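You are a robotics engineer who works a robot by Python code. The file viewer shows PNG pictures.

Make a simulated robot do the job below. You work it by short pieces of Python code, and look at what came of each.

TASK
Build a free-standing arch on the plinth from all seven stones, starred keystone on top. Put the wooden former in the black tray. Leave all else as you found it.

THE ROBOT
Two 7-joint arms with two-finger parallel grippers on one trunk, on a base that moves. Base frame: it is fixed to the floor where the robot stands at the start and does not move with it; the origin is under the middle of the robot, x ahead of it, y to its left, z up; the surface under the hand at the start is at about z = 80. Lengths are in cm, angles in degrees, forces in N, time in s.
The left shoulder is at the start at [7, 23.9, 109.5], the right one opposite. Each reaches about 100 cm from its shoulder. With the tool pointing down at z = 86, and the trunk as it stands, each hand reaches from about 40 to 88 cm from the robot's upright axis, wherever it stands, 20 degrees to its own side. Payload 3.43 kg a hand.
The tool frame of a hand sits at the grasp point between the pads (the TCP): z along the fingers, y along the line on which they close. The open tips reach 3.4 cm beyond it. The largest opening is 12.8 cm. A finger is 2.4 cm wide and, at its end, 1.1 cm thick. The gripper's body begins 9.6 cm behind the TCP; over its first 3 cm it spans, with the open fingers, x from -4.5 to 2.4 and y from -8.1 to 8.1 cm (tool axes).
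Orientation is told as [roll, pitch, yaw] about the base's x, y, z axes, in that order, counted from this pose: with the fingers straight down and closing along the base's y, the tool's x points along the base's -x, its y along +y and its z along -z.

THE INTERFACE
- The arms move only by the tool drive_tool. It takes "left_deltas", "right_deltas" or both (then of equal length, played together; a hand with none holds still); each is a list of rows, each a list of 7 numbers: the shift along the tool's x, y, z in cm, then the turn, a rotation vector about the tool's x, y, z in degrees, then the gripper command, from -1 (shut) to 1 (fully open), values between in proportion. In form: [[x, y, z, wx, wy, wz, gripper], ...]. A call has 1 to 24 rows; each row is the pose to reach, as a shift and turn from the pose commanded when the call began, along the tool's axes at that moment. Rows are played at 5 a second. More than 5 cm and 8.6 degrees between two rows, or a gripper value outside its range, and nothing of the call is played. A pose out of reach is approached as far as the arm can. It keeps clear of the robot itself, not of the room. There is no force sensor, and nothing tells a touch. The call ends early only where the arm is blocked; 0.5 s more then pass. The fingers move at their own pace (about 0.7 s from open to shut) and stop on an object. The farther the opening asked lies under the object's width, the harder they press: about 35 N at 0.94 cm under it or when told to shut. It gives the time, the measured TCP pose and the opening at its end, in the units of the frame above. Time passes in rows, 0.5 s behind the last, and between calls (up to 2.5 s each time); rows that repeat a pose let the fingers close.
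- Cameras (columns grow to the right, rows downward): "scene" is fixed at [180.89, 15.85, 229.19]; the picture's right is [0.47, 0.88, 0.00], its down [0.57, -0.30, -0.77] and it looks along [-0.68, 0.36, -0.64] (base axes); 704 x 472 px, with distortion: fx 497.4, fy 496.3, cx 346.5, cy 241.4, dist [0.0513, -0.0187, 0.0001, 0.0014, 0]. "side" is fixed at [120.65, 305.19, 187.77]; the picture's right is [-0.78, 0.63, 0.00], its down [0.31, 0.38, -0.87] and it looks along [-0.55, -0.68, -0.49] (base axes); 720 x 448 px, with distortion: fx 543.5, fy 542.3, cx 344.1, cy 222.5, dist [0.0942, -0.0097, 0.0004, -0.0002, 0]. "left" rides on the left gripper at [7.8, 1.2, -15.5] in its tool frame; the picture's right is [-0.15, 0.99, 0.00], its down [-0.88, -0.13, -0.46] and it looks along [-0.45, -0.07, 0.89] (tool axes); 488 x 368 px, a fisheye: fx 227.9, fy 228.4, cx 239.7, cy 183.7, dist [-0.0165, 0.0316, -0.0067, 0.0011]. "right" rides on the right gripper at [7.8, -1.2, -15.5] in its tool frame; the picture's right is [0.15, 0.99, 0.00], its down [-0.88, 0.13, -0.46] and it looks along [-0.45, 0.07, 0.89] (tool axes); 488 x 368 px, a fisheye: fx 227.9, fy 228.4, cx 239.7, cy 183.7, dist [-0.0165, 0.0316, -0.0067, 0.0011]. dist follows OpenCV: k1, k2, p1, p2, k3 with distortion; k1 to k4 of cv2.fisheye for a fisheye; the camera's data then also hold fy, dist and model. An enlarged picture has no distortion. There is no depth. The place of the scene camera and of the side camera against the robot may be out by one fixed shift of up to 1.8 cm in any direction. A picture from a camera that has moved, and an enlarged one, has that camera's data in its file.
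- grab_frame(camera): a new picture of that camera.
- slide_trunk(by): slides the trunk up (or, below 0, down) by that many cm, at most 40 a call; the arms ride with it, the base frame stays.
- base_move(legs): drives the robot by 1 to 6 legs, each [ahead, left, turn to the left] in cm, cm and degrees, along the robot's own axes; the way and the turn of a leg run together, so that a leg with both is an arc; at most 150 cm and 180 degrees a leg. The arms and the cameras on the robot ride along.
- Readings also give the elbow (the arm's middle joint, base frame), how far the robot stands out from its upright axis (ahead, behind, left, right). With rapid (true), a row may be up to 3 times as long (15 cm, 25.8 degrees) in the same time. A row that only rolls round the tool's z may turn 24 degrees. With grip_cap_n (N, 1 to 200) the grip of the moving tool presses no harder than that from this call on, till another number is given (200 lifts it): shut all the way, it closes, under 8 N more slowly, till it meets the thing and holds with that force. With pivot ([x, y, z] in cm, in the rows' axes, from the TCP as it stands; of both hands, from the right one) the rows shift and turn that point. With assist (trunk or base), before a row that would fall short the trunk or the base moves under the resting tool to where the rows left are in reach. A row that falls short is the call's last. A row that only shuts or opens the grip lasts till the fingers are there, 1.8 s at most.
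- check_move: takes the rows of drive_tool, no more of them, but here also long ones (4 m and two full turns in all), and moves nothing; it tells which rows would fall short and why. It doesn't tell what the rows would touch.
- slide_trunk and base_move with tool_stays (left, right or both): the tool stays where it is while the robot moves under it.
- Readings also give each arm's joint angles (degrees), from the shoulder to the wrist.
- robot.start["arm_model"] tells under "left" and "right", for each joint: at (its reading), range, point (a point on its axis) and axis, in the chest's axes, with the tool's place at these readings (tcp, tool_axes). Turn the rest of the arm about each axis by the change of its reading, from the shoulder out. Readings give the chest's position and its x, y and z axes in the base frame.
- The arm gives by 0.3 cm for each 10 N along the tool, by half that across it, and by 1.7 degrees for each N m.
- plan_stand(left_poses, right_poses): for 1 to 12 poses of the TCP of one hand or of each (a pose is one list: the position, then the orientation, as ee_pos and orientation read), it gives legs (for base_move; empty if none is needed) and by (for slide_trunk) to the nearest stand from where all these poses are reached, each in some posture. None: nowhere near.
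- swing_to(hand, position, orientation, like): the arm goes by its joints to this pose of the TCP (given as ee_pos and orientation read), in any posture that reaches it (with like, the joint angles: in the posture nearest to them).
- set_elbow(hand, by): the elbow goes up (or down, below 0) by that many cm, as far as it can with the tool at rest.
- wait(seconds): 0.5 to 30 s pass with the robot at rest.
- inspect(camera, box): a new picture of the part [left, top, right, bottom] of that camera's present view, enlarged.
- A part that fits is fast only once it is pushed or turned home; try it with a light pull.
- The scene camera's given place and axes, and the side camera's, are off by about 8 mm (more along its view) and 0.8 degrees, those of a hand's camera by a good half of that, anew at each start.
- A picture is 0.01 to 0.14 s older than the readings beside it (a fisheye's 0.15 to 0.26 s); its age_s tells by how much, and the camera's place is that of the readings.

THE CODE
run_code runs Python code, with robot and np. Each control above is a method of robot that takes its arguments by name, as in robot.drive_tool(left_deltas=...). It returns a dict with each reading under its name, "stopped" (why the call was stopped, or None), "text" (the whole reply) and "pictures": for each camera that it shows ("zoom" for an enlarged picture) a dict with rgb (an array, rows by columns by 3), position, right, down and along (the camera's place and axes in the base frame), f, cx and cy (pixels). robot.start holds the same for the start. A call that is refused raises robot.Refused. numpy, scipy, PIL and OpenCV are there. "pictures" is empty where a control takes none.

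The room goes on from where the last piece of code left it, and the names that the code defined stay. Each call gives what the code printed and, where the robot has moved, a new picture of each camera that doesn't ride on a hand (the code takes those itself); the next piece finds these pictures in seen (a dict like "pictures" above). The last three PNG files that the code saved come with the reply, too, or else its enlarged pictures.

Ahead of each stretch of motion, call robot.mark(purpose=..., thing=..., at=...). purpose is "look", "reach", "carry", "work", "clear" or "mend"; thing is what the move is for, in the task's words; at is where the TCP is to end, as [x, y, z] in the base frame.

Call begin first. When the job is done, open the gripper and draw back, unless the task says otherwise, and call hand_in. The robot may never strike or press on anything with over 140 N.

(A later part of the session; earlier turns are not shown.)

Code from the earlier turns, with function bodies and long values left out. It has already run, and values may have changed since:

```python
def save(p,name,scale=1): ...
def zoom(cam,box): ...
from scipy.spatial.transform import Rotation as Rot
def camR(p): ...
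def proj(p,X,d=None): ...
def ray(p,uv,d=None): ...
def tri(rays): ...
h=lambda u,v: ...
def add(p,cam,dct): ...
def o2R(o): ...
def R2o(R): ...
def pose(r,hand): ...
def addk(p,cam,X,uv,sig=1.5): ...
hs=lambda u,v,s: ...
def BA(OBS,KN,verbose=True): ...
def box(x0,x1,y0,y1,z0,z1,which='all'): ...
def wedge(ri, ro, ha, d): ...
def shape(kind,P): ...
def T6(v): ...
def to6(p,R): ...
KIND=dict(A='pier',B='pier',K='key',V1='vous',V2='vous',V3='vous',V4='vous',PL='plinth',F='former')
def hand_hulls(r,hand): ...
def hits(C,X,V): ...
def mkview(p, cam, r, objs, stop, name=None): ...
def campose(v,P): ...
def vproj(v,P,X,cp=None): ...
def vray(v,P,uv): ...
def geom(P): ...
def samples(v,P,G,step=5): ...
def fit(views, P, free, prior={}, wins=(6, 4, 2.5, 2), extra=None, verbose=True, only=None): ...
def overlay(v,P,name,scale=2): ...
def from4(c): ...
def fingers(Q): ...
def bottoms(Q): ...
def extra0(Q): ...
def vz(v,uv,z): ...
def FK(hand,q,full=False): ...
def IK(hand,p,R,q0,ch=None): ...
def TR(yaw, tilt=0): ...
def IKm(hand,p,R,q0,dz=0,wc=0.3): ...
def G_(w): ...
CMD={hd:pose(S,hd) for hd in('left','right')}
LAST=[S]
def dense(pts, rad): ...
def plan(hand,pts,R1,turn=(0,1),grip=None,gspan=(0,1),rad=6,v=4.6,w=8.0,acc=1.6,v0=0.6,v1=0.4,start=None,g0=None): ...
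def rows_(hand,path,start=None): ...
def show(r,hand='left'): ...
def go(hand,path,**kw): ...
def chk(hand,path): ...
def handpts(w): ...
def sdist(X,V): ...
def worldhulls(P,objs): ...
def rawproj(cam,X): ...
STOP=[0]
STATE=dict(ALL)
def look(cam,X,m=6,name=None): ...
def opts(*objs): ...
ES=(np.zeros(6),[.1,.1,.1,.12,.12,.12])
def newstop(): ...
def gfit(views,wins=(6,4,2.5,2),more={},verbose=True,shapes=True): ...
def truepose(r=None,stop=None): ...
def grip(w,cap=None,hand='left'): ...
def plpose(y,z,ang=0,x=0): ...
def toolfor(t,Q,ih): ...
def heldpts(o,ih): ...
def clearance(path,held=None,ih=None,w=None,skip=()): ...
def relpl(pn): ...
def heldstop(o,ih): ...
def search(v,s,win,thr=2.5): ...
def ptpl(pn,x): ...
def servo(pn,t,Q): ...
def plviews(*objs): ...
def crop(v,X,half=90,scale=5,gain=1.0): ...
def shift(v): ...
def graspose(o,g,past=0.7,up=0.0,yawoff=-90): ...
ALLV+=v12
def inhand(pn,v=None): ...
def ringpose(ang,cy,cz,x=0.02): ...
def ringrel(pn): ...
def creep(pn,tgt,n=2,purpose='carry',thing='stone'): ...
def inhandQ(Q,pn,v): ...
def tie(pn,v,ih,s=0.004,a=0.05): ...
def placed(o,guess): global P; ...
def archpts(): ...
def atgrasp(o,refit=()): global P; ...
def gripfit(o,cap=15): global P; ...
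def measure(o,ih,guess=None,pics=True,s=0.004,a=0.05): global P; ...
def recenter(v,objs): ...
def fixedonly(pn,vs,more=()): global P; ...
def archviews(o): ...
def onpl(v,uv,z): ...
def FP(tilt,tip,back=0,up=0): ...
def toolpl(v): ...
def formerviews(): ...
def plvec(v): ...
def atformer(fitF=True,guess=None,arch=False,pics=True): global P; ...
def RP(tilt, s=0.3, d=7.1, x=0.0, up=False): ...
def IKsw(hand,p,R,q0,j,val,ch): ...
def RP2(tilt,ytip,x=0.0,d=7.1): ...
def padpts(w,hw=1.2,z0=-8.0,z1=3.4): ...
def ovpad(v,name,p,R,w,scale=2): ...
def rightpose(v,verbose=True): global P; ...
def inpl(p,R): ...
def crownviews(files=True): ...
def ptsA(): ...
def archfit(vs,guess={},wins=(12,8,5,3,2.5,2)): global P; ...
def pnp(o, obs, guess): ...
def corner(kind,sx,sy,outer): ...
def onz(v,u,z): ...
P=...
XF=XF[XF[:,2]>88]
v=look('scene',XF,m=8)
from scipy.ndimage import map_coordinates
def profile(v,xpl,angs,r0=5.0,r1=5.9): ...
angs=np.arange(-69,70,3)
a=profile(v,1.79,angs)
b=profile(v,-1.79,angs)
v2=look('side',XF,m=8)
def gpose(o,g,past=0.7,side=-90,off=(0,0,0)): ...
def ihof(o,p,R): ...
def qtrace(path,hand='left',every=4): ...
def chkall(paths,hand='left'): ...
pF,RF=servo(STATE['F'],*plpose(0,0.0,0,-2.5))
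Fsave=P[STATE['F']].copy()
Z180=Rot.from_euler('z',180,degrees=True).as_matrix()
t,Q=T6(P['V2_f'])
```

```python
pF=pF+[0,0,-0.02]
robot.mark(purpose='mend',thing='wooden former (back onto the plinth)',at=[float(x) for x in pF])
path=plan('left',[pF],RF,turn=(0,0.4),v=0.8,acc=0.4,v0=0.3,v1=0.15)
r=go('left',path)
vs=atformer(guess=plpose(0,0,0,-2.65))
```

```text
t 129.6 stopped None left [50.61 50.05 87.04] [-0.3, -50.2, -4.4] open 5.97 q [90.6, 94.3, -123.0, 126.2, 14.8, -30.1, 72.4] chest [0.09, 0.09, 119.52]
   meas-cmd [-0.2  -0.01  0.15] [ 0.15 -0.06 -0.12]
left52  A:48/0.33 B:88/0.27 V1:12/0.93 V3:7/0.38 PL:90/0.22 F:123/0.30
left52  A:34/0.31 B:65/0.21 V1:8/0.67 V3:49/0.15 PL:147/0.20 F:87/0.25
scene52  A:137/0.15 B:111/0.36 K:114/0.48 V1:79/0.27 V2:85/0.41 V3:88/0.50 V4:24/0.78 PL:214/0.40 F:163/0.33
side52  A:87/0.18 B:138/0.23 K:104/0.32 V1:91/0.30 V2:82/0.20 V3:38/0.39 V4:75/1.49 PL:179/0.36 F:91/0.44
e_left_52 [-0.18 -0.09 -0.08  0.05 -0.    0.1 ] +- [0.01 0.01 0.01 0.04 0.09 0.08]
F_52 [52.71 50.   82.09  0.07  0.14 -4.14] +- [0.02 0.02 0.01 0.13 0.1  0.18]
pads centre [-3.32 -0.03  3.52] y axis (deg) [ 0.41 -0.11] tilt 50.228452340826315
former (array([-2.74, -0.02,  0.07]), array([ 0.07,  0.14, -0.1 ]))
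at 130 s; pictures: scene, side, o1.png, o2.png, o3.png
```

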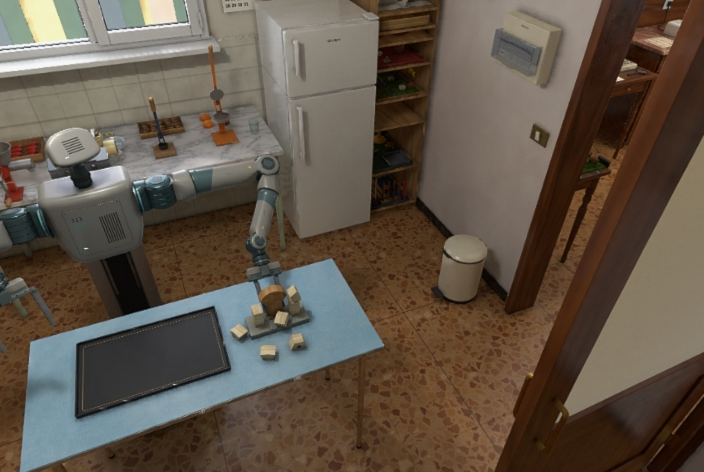

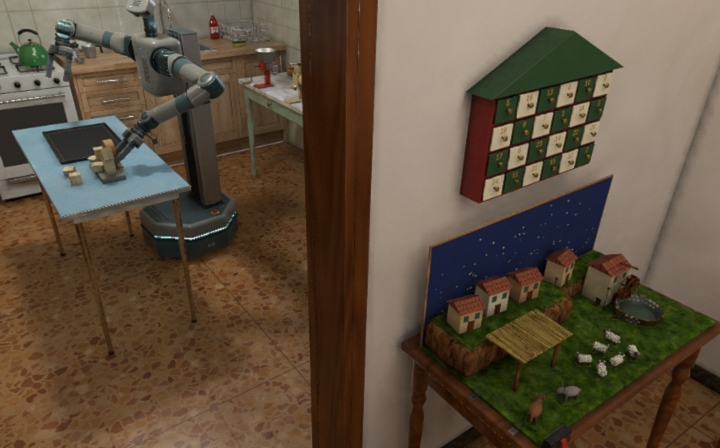

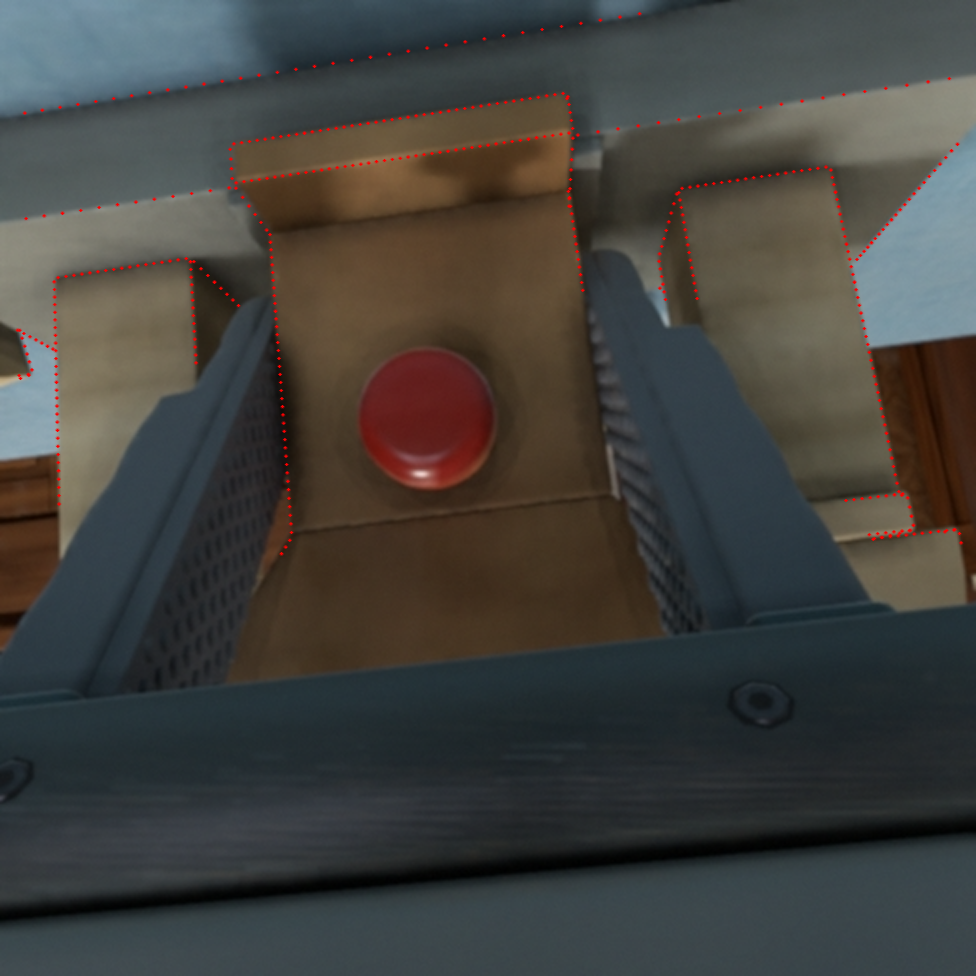

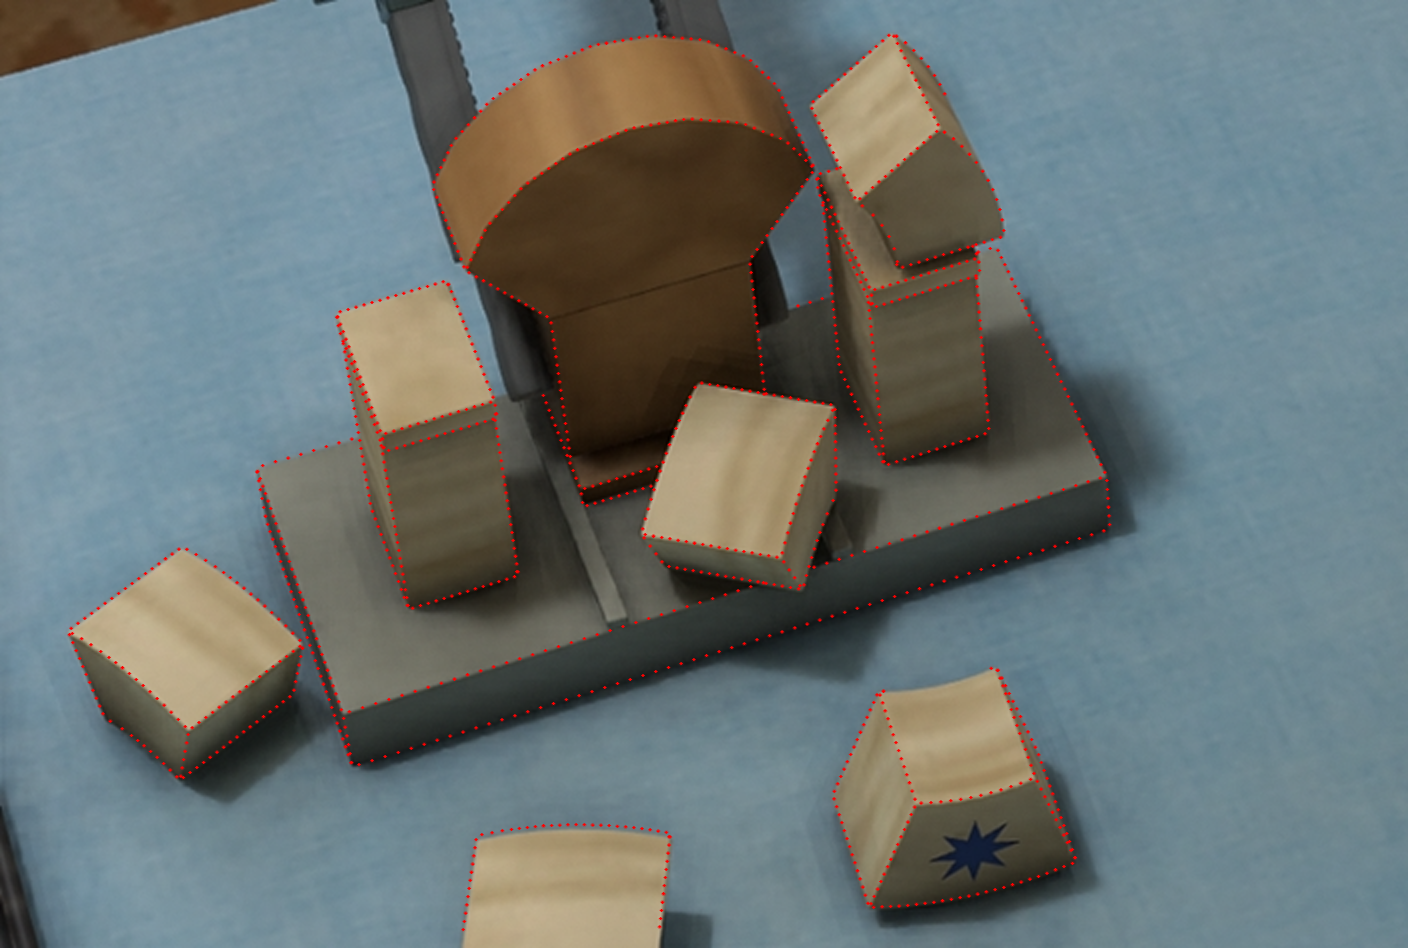

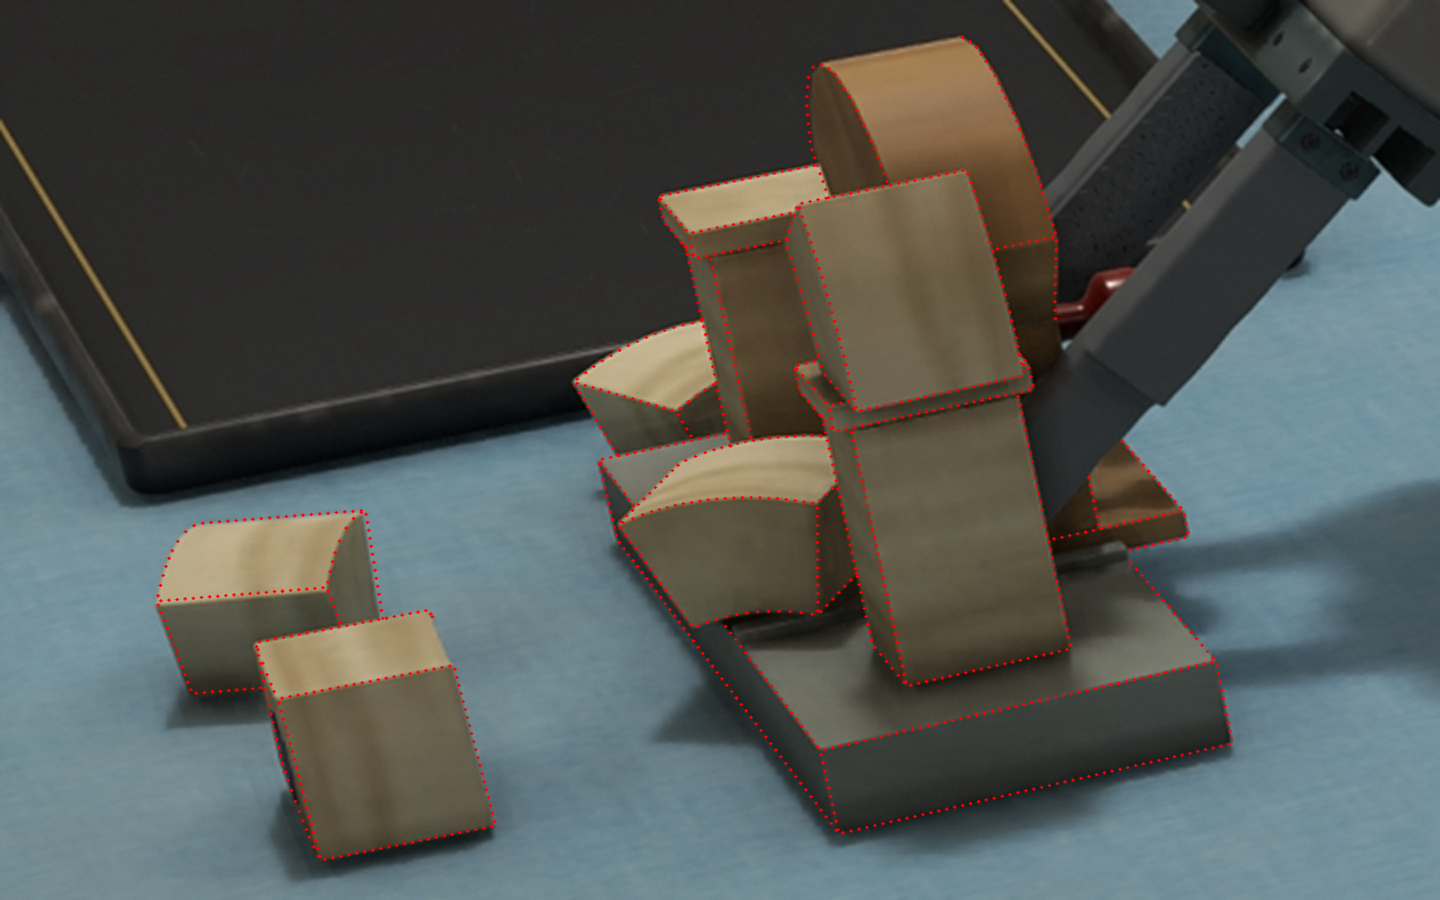

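```python
pc,Rc=CMD['left'];pe=pc+[0,0,-0.08]
pG,RG=gpose('V2',-28,past=0.6,side=90)
robot.mark(purpose='clear',thing='wooden former',at=[float(x) for x in pe])
r=go('left',[(pe,Rc,-1),(pe,Rc,G_(7.1))])
path=plan('left',[pe+plvec([-7,0,4.5]),plpose(0.5,22,0,-7.5)[0],pG-RG[:,2]*9+[0,0,10],pG-RG[:,2]*5,pG],RG,turn=(0.15,0.8),grip=G_(5.7),gspan=(0.3,0.6),rad=[4,7,6,3],v=4.2,acc=1.2,v0=0.5,v1=0.2)
clearance(path);chk('left',path)
robot.mark(purpose='mend',thing='fallen wedge stone on the plinth',at=[float(x) for x in pG])
r=go('left',path)
def atgrasp2(o,refit=(),ref=None):
    global P
    k=newstop();X=np.r_[opts(o),archpts()]
    vs=[look('left',opts(o),m=30),look('scene',X,m=3),look('side',X,m=3)]
    for v in vs[1:]: recenter(v,['PL','A','B'])
    P=fit(vs[:1],P,{k:range(6)},{k:ES},wins=(16,12,8,4,2.5,2),verbose=True,only=ref);ALLV.extend(vs);print('stone in hand frame',inhand(STATE[o])[0],Rot.from_matrix(inhand(STATE[o])[1]).as_euler('xyz',degrees=True))
    if refit: refitfixed(vs[1:],refit)
    overlay(vs[0],P,'o1.png');overlay(vs[1],P,'o2.png');overlay(vs[2],P,'o3.png');return vs
def refitfixed(vs,qs,sig=(.5,.5,.5,1,1,1),wins=(8,5,3,2.5,2)):
    global P
    for q in qs:
        pn='%s_r%d'%(q,STOP[0]);P[pn]=P[STATE[q]].copy();STATE[q]=pn
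    for v in vs: v['objs']=dict(STATE)
    P=fit(vs,P,{STATE[q]:range(6) for q in qs},{STATE[q]:(P[STATE[q]].copy(),list(sig)) for q in qs},wins=wins,verbose=False)
    for q in qs: print('  ',q,ringrel(STATE[q]) if KIND[q] in('vous','key') else relpl(STATE[q]))
vs=atgrasp2('V2',['F','V1'],ref=['V2','PL','A','B'])
```

```text
t 130.5 stopped None left [50.82 50.18 86.7 ] [-0.9, -50.1, -3.7] open 7.06 q [90.4, 93.9, -123.0, 125.8, 15.1, -29.8, 72.7] chest [0.29, 0.15, 119.55]
   meas-cmd [ 0.01  0.12 -0.11] [-0.23  0.06  0.12]
20 rows F:0.5/z84.3 F:0.5/z85.5 F:2.1/z87.7 F:2.6/z91.4 F:1.7/z94.3 F:2.6/z96.5 F:3.2/z98.2 F:4.3/z99.3 F:4.9/z99.9 F:5.1/z100.2 F:5.3/z100.1 F:5.4/z99.9 F:4.7/z98.6 F:4.7/z95.7 A:2.2/z92.0 A:1.6/z88.7 A:1.0/z86.2 V2:0.8/z84.6 V2:0.8/z83.6 PL:0.8/z83.1
20 rows: every row is in reach
t 135.0 stopped None left [60.15 49.62 86.54] [-0.1, 34.9, -39.2] open 5.71 q [91.6, 42.6, -117.4, 69.3, 92.4, -99.6, -13.9] chest [0.44, 0.04, 120.0]
   meas-cmd [ 0.04  0.01 -0.04] [ 0.02  0.23 -0.03]
left53  B:76/0.64 V2:159/0.26 PL:42/0.49
e_left_53 [ 0.11 -0.16  0.01 -0.03 -0.1  -0.03] +- [0.01 0.01 0.02 0.11 0.09 0.06]
stone in hand frame [ 0.14 -0.03  2.9 ] [-152.     -0.04  -90.04]
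   F (array([-2.68, -0.05,  0.01]), array([-0.11, -0.03, -0.31]))
   V1 x 0.02 centre y 1.06 z 8.03 ang 71.65 pitch 0.17 yaw 0.38
at 135 s; pictures: scene, side, o1.png, o2.png, o3.png
```

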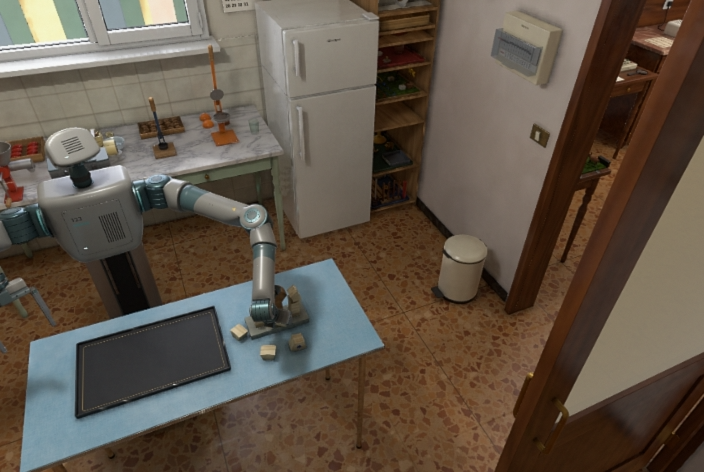

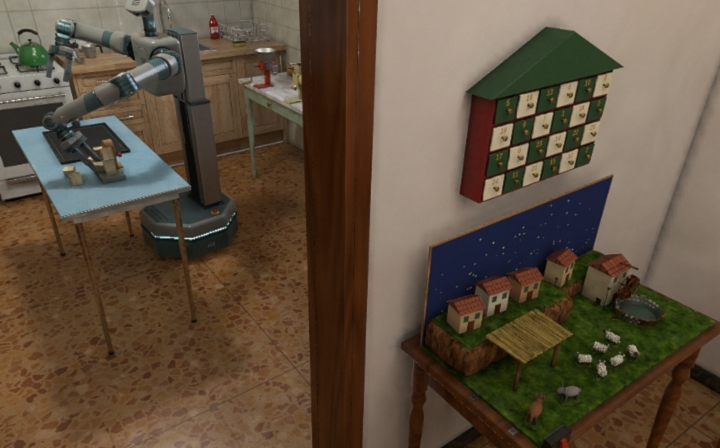

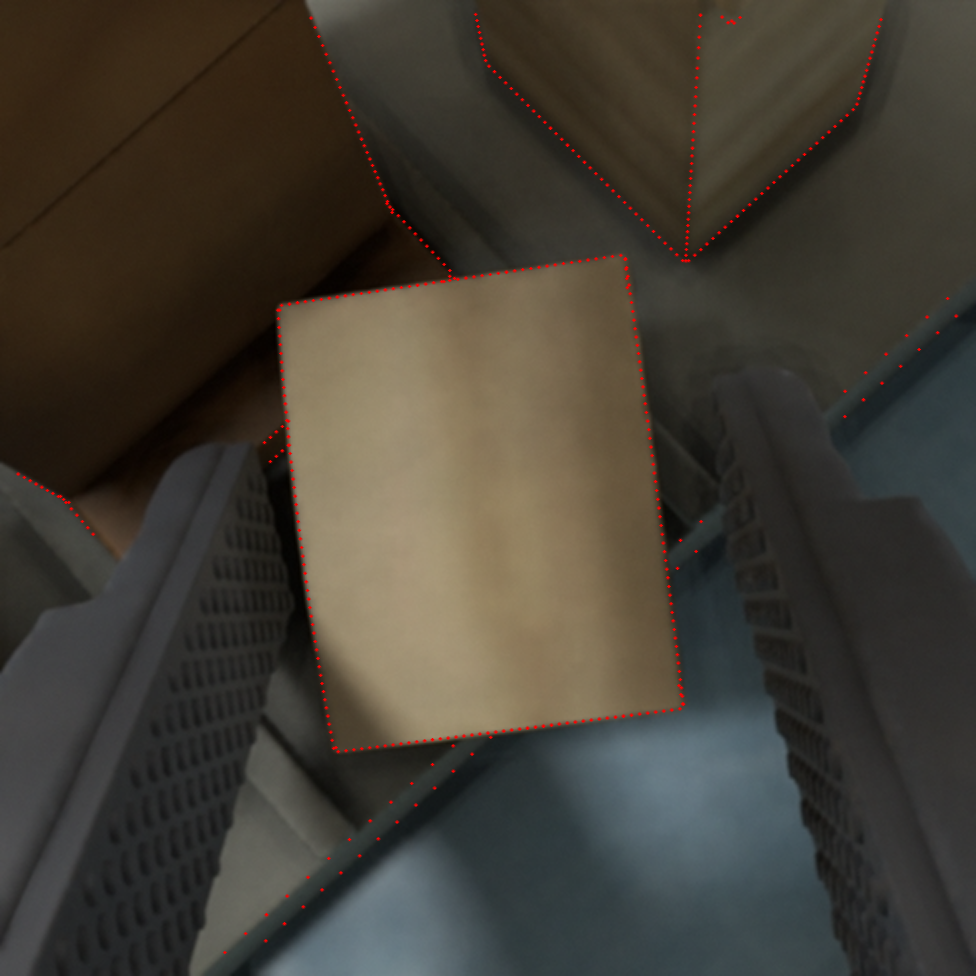

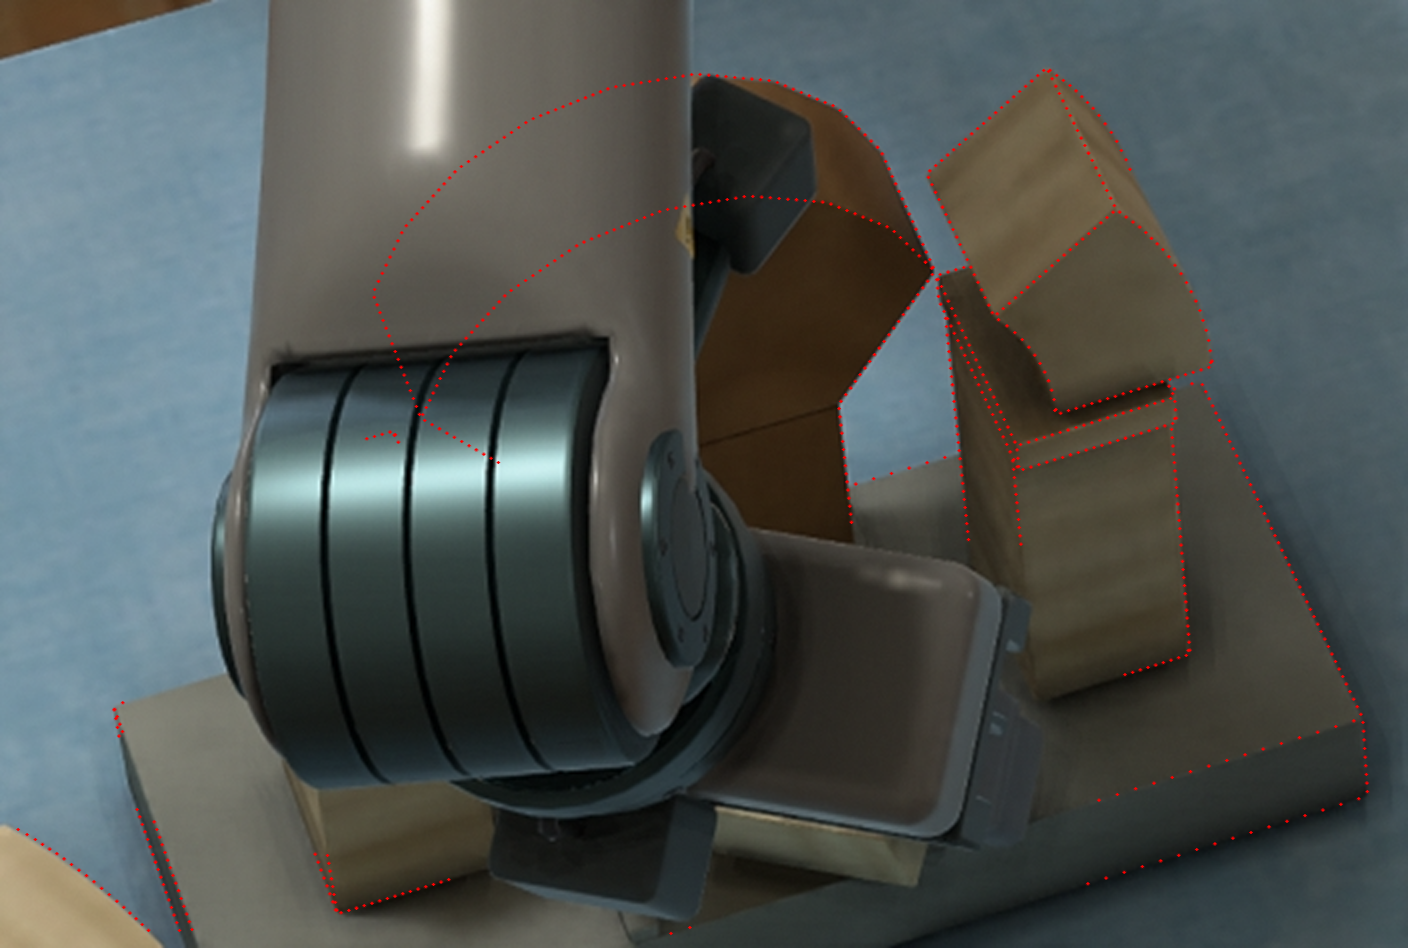

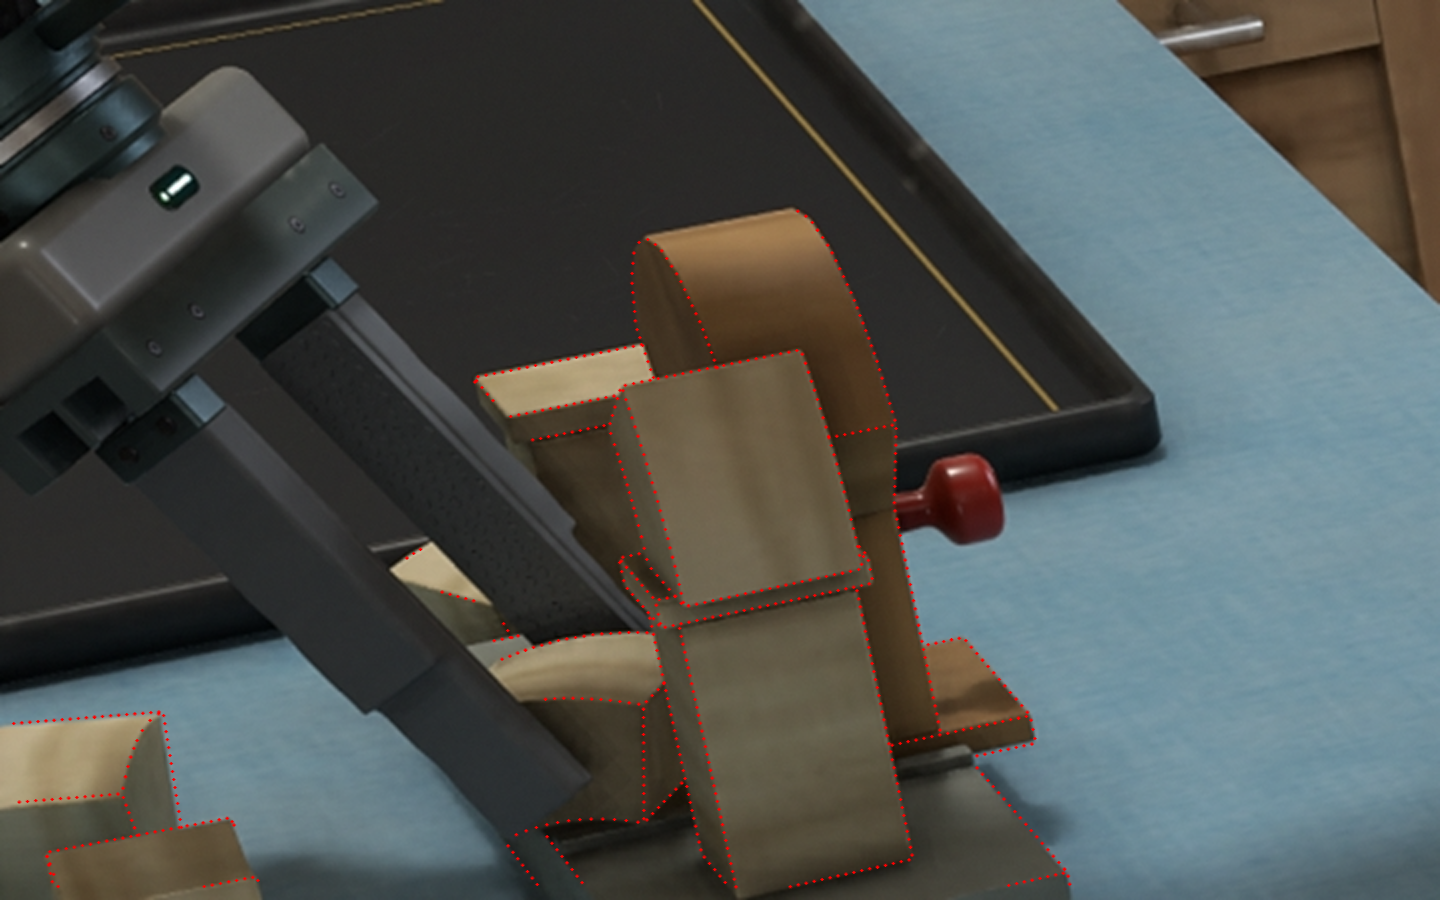

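```python
def gripfit2(o,cap=15):
    global P
    r=grip(0,cap=cap)
    k=newstop();pn='%s_%d'%(o,STOP[0]);P[pn]=P[STATE[o]].copy();old=P[pn].copy();STATE[o]=pn
    vs=[look('left',opts(o),m=30)];ALLV.extend(vs)
    P=fit(vs,P,{k:range(6)},{k:ES},wins=(16,12,8,4,2.5,2),verbose=True,only=[o]);ih=inhand(pn)
    print('in hand',ih[0],Rot.from_matrix(ih[1]).as_euler('xyz',degrees=True));overlay(vs[0],P,'o1.png')
    return ih
IH=gripfit2('V2')
assert 3.7<LAST[0]['left_opening']<4.4
pT,RT=toolfor(*ringpose(-72,-0.6,8.6),IH);p0=CMD['left'][0]
path=plan('left',[p0+plvec([1.5,-0.5,8]),plpose(-7,17,0,6)[0],pT+plvec([0,-2.5,3.0]),pT],RT,turn=(0.12,0.85),rad=[5,6,3],v=4.2,acc=1.0,v0=0.4,v1=0.2,w=8.2)
clearance(path,'V2',IH,w=4.2);chk('left',path)
robot.mark(purpose='mend',thing='wedge stone (onto the right pier)',at=[float(x) for x in pT])
r=go('left',path)
pn,vs=measure('V2',IH,s=0.03,a=0.3);Pf=fixedonly(pn,vs,['F'])
```

```text
t 136.3 stopped None left [60.14 49.67 86.56] [-0.1, 34.7, -39.1] open 4.22 q [91.6, 42.8, -117.2, 69.5, 92.3, -99.4, -13.9] chest [0.44, 0.03, 120.0]
   meas-cmd [ 0.03  0.06 -0.02] [-0.11  0.08  0.07]
left54  V2:135/0.30
e_left_54 [ 0.07 -0.17  0.02 -0.   -0.    0.03] +- [0.01 0.01 0.03 0.12 0.12 0.1 ]
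in hand [0.17 0.04 2.79] [-152.11   -0.13  -90.07]
23 rows F:0.7/z83.1 B:1.4/z84.8 F:1.7/z86.4 F:2.0/z87.5 B:2.1/z88.4 A:2.1/z89.0 A:1.9/z89.6 A:1.9/z90.1 A:1.9/z90.5 A:2.0/z91.0 A:2.3/z91.4 A:2.6/z91.8 F:2.8/z92.2 F:2.7/z92.6 F:2.6/z93.0 F:2.7/z93.3 F:2.4/z93.5 F:1.9/z93.7 F:2.6/z93.8 F:2.7/z93.1 F:1.6/z91.8 A:0.9/z91.0 A:0.6/z90.6
23 rows: every row is in reach
t 141.4 stopped None left [54.87 40.36 94.98] [0.4, -43.9, 85.6] open 4.22 q [103.7, 43.9, -121.8, 115.4, 71.7, -106.0, 156.0] chest [0.44, 0.02, 120.09]
   meas-cmd [ 0.02 -0.26  0.02] [-0.18  0.35  0.06]
left55  A:151/0.28 V1:63/0.32 V2:146/0.29 PL:17/0.97 F:97/0.37
left55  A:132/0.46 K:78/0.23 V1:16/0.12 V2:78/0.43 V3:64/0.85 PL:131/0.47 F:74/0.54
scene55  A:95/0.37 B:216/0.43 V1:146/0.39 V2:129/0.23 PL:27/0.62 F:359/0.39
side55  A:102/0.30 B:90/0.29 V1:125/0.24 V2:106/0.20 V3:55/0.52 PL:24/0.20 F:119/0.28
e_left_55 [ 0.21 -0.25 -0.06  0.14  0.03  0.12] +- [0.01 0.01 0.01 0.04 0.04 0.03]
V2_55 [55.11 42.12 92.87 71.7   0.32 -4.05] +- [0.01 0.01 0.01 0.18 0.13 0.16]
x 0.21 centre y -0.92 z 8.60 ang -71.70 pitch 0.32 yaw -0.00 | in hand [0.19 0.06 2.74] [-152.19    0.01  -89.98]
fixed only: x 0.21 centre y -0.91 z 8.60 ang -71.81 pitch 0.38 yaw -0.02
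   F (array([-2.68, -0.04, -0.01]), array([-0.08, -0.04, -0.34]))
at 141 s; pictures: scene, side, o1.png, o2.png, o3.png
```

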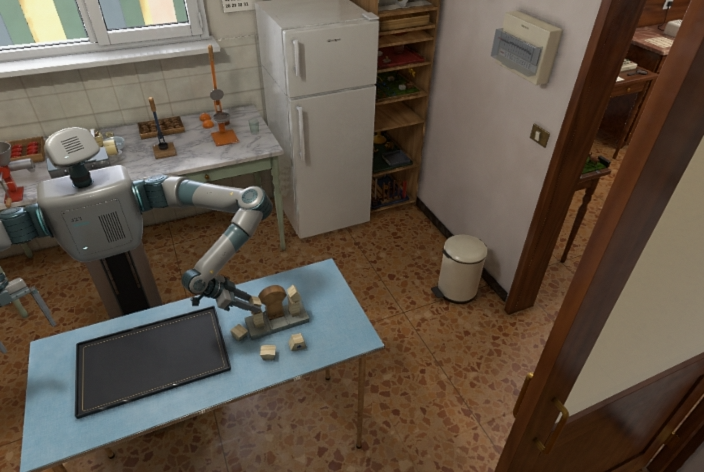

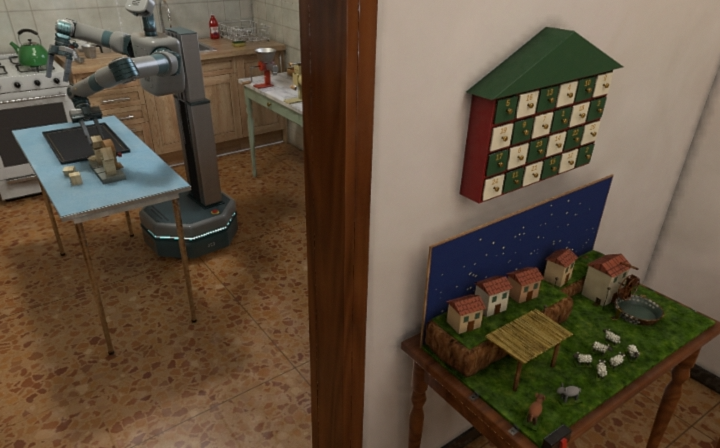

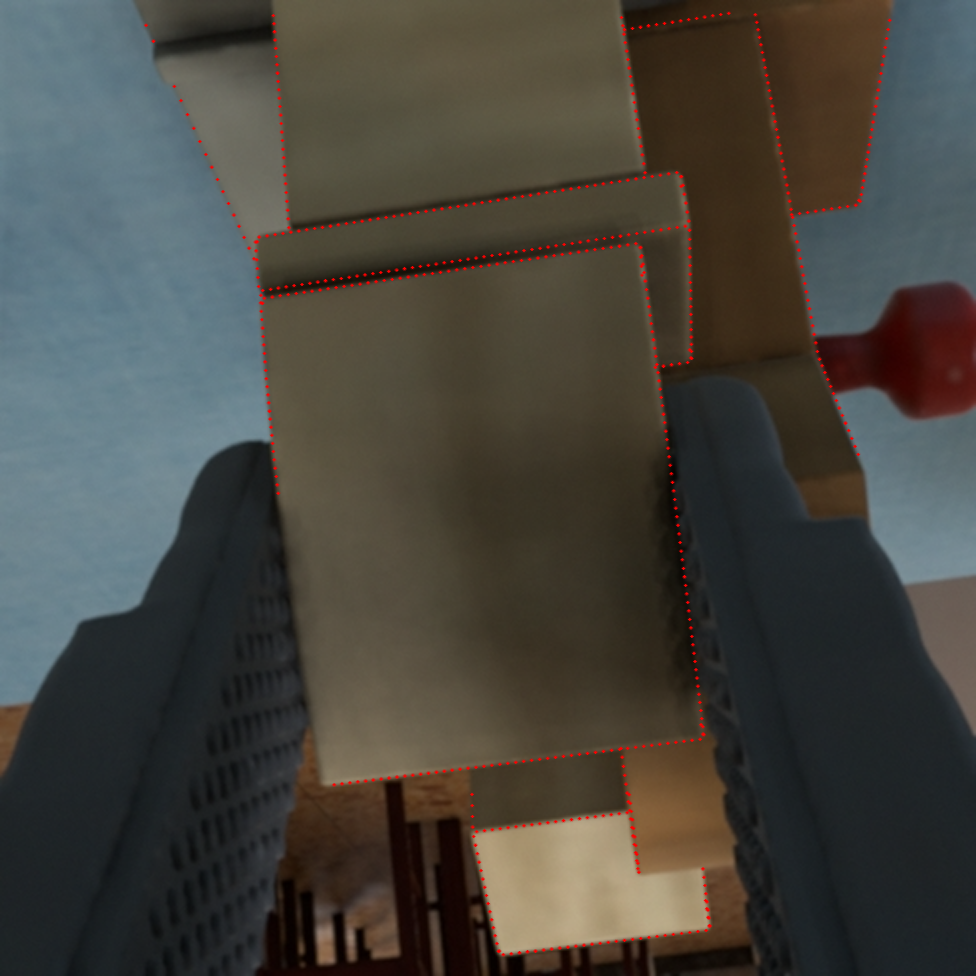

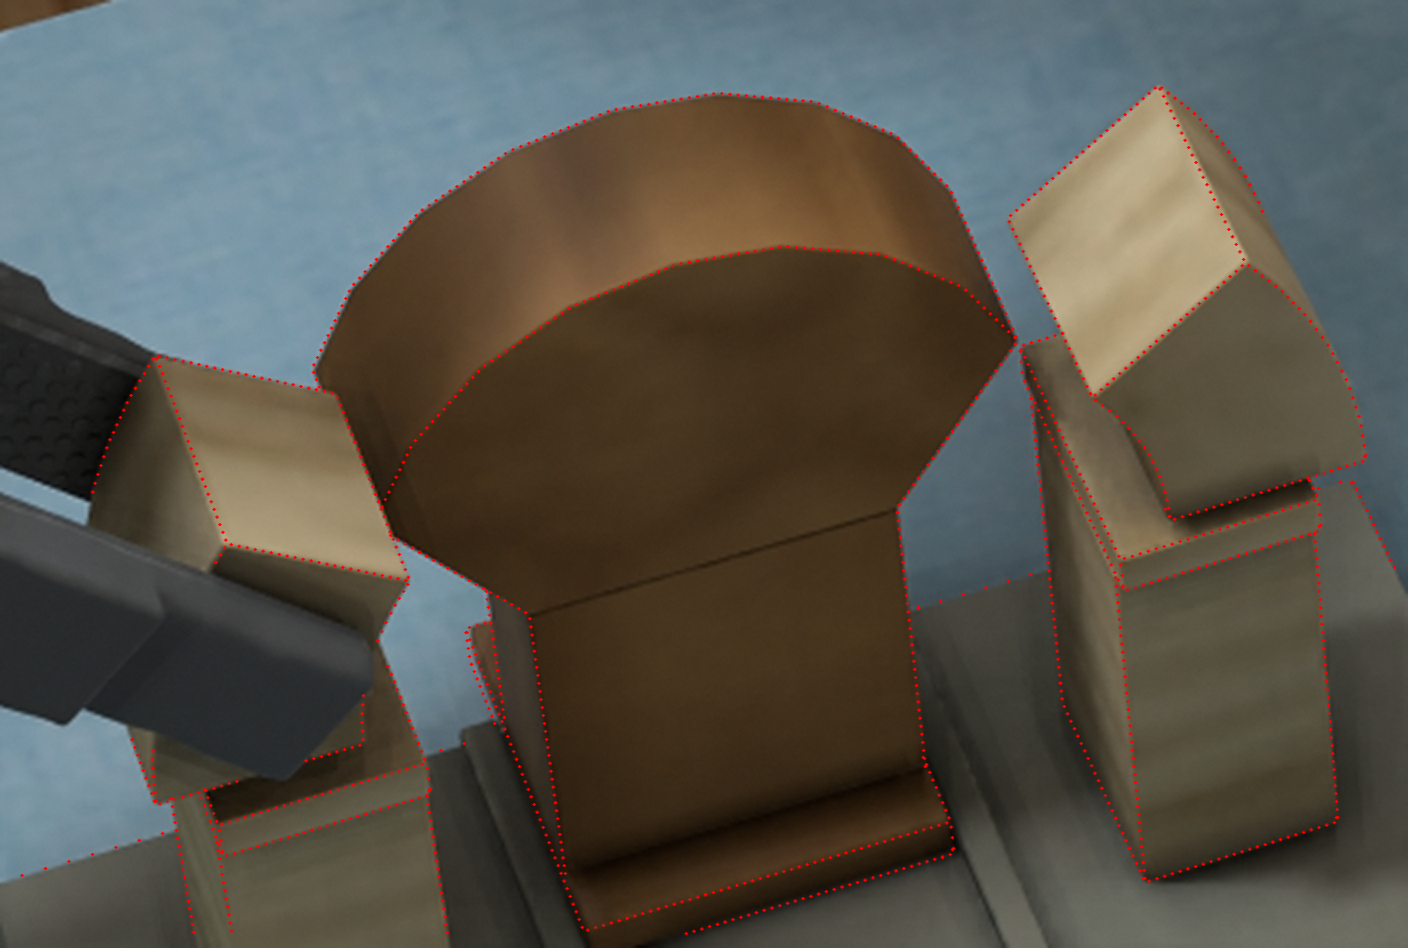

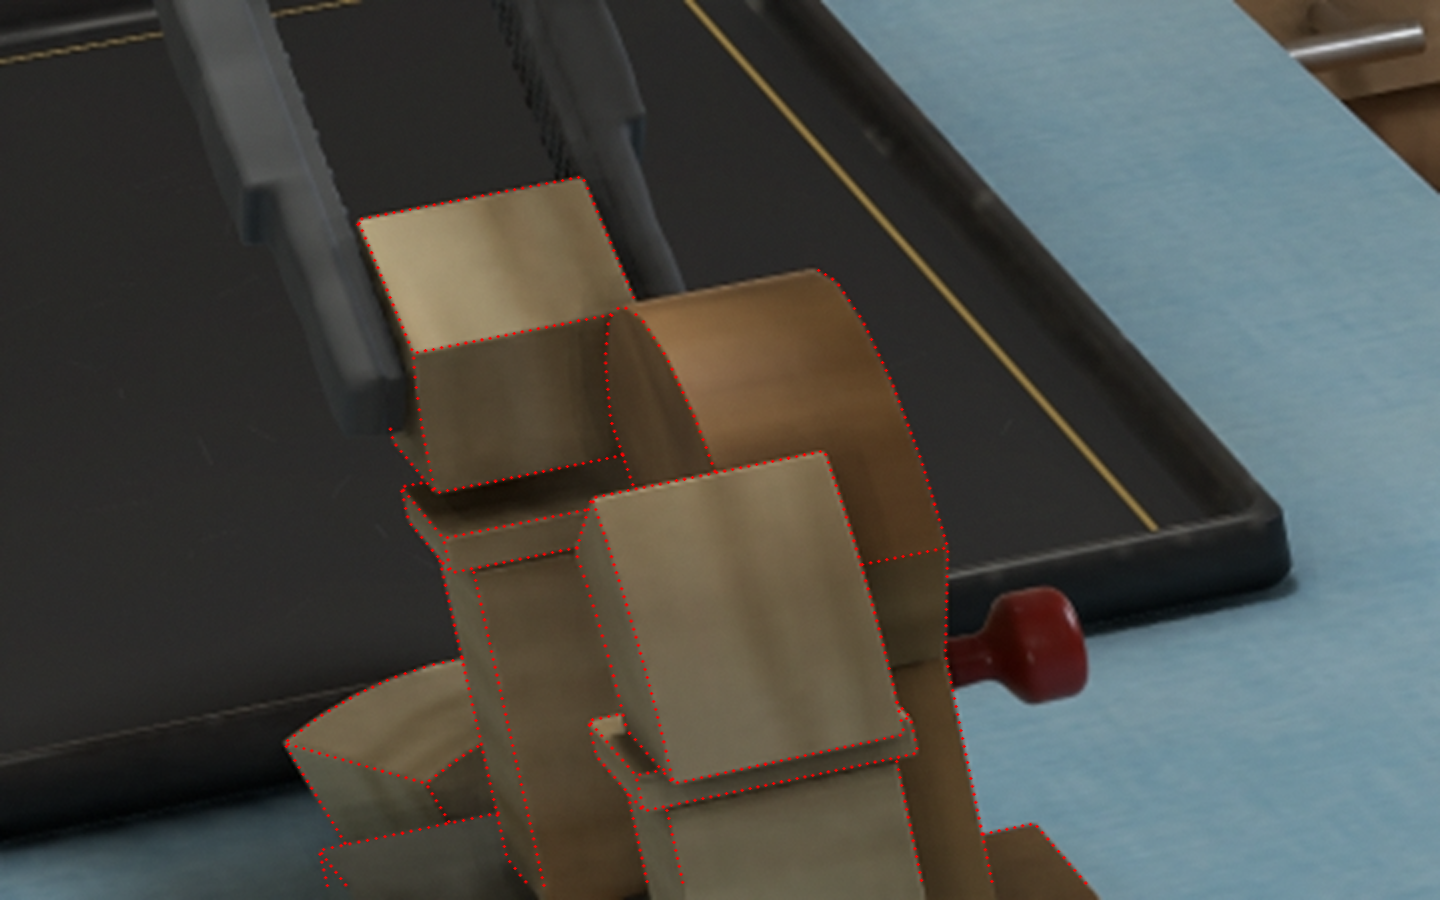

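```python
IH=inhand(pn);tg=ringpose(-72,-0.03,8.12,0.0)
r=creep(pn,tg,n=3,purpose='mend',thing='wedge stone (onto the right pier)')
pn,vs=measure('V2',IH,tg);Pf=fixedonly(pn,vs,['F','A'])
```

```text
shift [-0.16  0.88 -0.52]
t 142.5 stopped None left [54.81 41.46 94.53] [-0.3, -44.3, 86.3] open 4.22 q [103.3, 44.9, -122.5, 115.8, 69.9, -105.8, 156.2] chest [0.42, -0.01, 120.09]
   meas-cmd [ 0.12 -0.03  0.09] [-0.1   0.16  0.27]
left56  A:158/0.58 V1:40/0.40 V2:122/0.69 PL:15/1.11 F:103/0.74
left56  A:134/0.43 K:75/0.28 V1:15/0.21 V2:60/0.42 V3:71/0.79 V4:14/1.05 PL:126/0.55 F:65/0.52
scene56  A:101/0.32 B:215/0.48 V1:146/0.37 V2:107/0.94 PL:32/0.62 F:221/1.01
side56  A:98/0.20 B:88/0.18 V1:127/0.25 V2:90/0.36 V3:56/0.55 PL:24/0.37 F:110/0.83
e_left_56 [ 0.16 -0.19 -0.16  0.05 -0.02  0.12] +- [0.01 0.01 0.01 0.05 0.04 0.04]
V2_56 [54.92 43.06 92.32 72.22 -0.35 -4.08] +- [0.01 0.01 0.01 0.07 0.06 0.06]
x -0.05 centre y 0.04 z 8.11 ang -72.22 pitch -0.35 yaw -0.04 | in hand [0.18 0.06 2.73] [-152.18    0.01  -89.99]
fixed only: x -0.05 centre y 0.07 z 8.15 ang -72.35 pitch -0.29 yaw -0.04
   F (array([-2.68, -0.01,  0.01]), array([-0.61, -0.06, -0.02]))
   A (array([-0.02, -7.13,  8.02]), array([-0.11,  0.01,  0.14]))
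at 143 s; pictures: scene, side, o1.png, o2.png, o3.png
```

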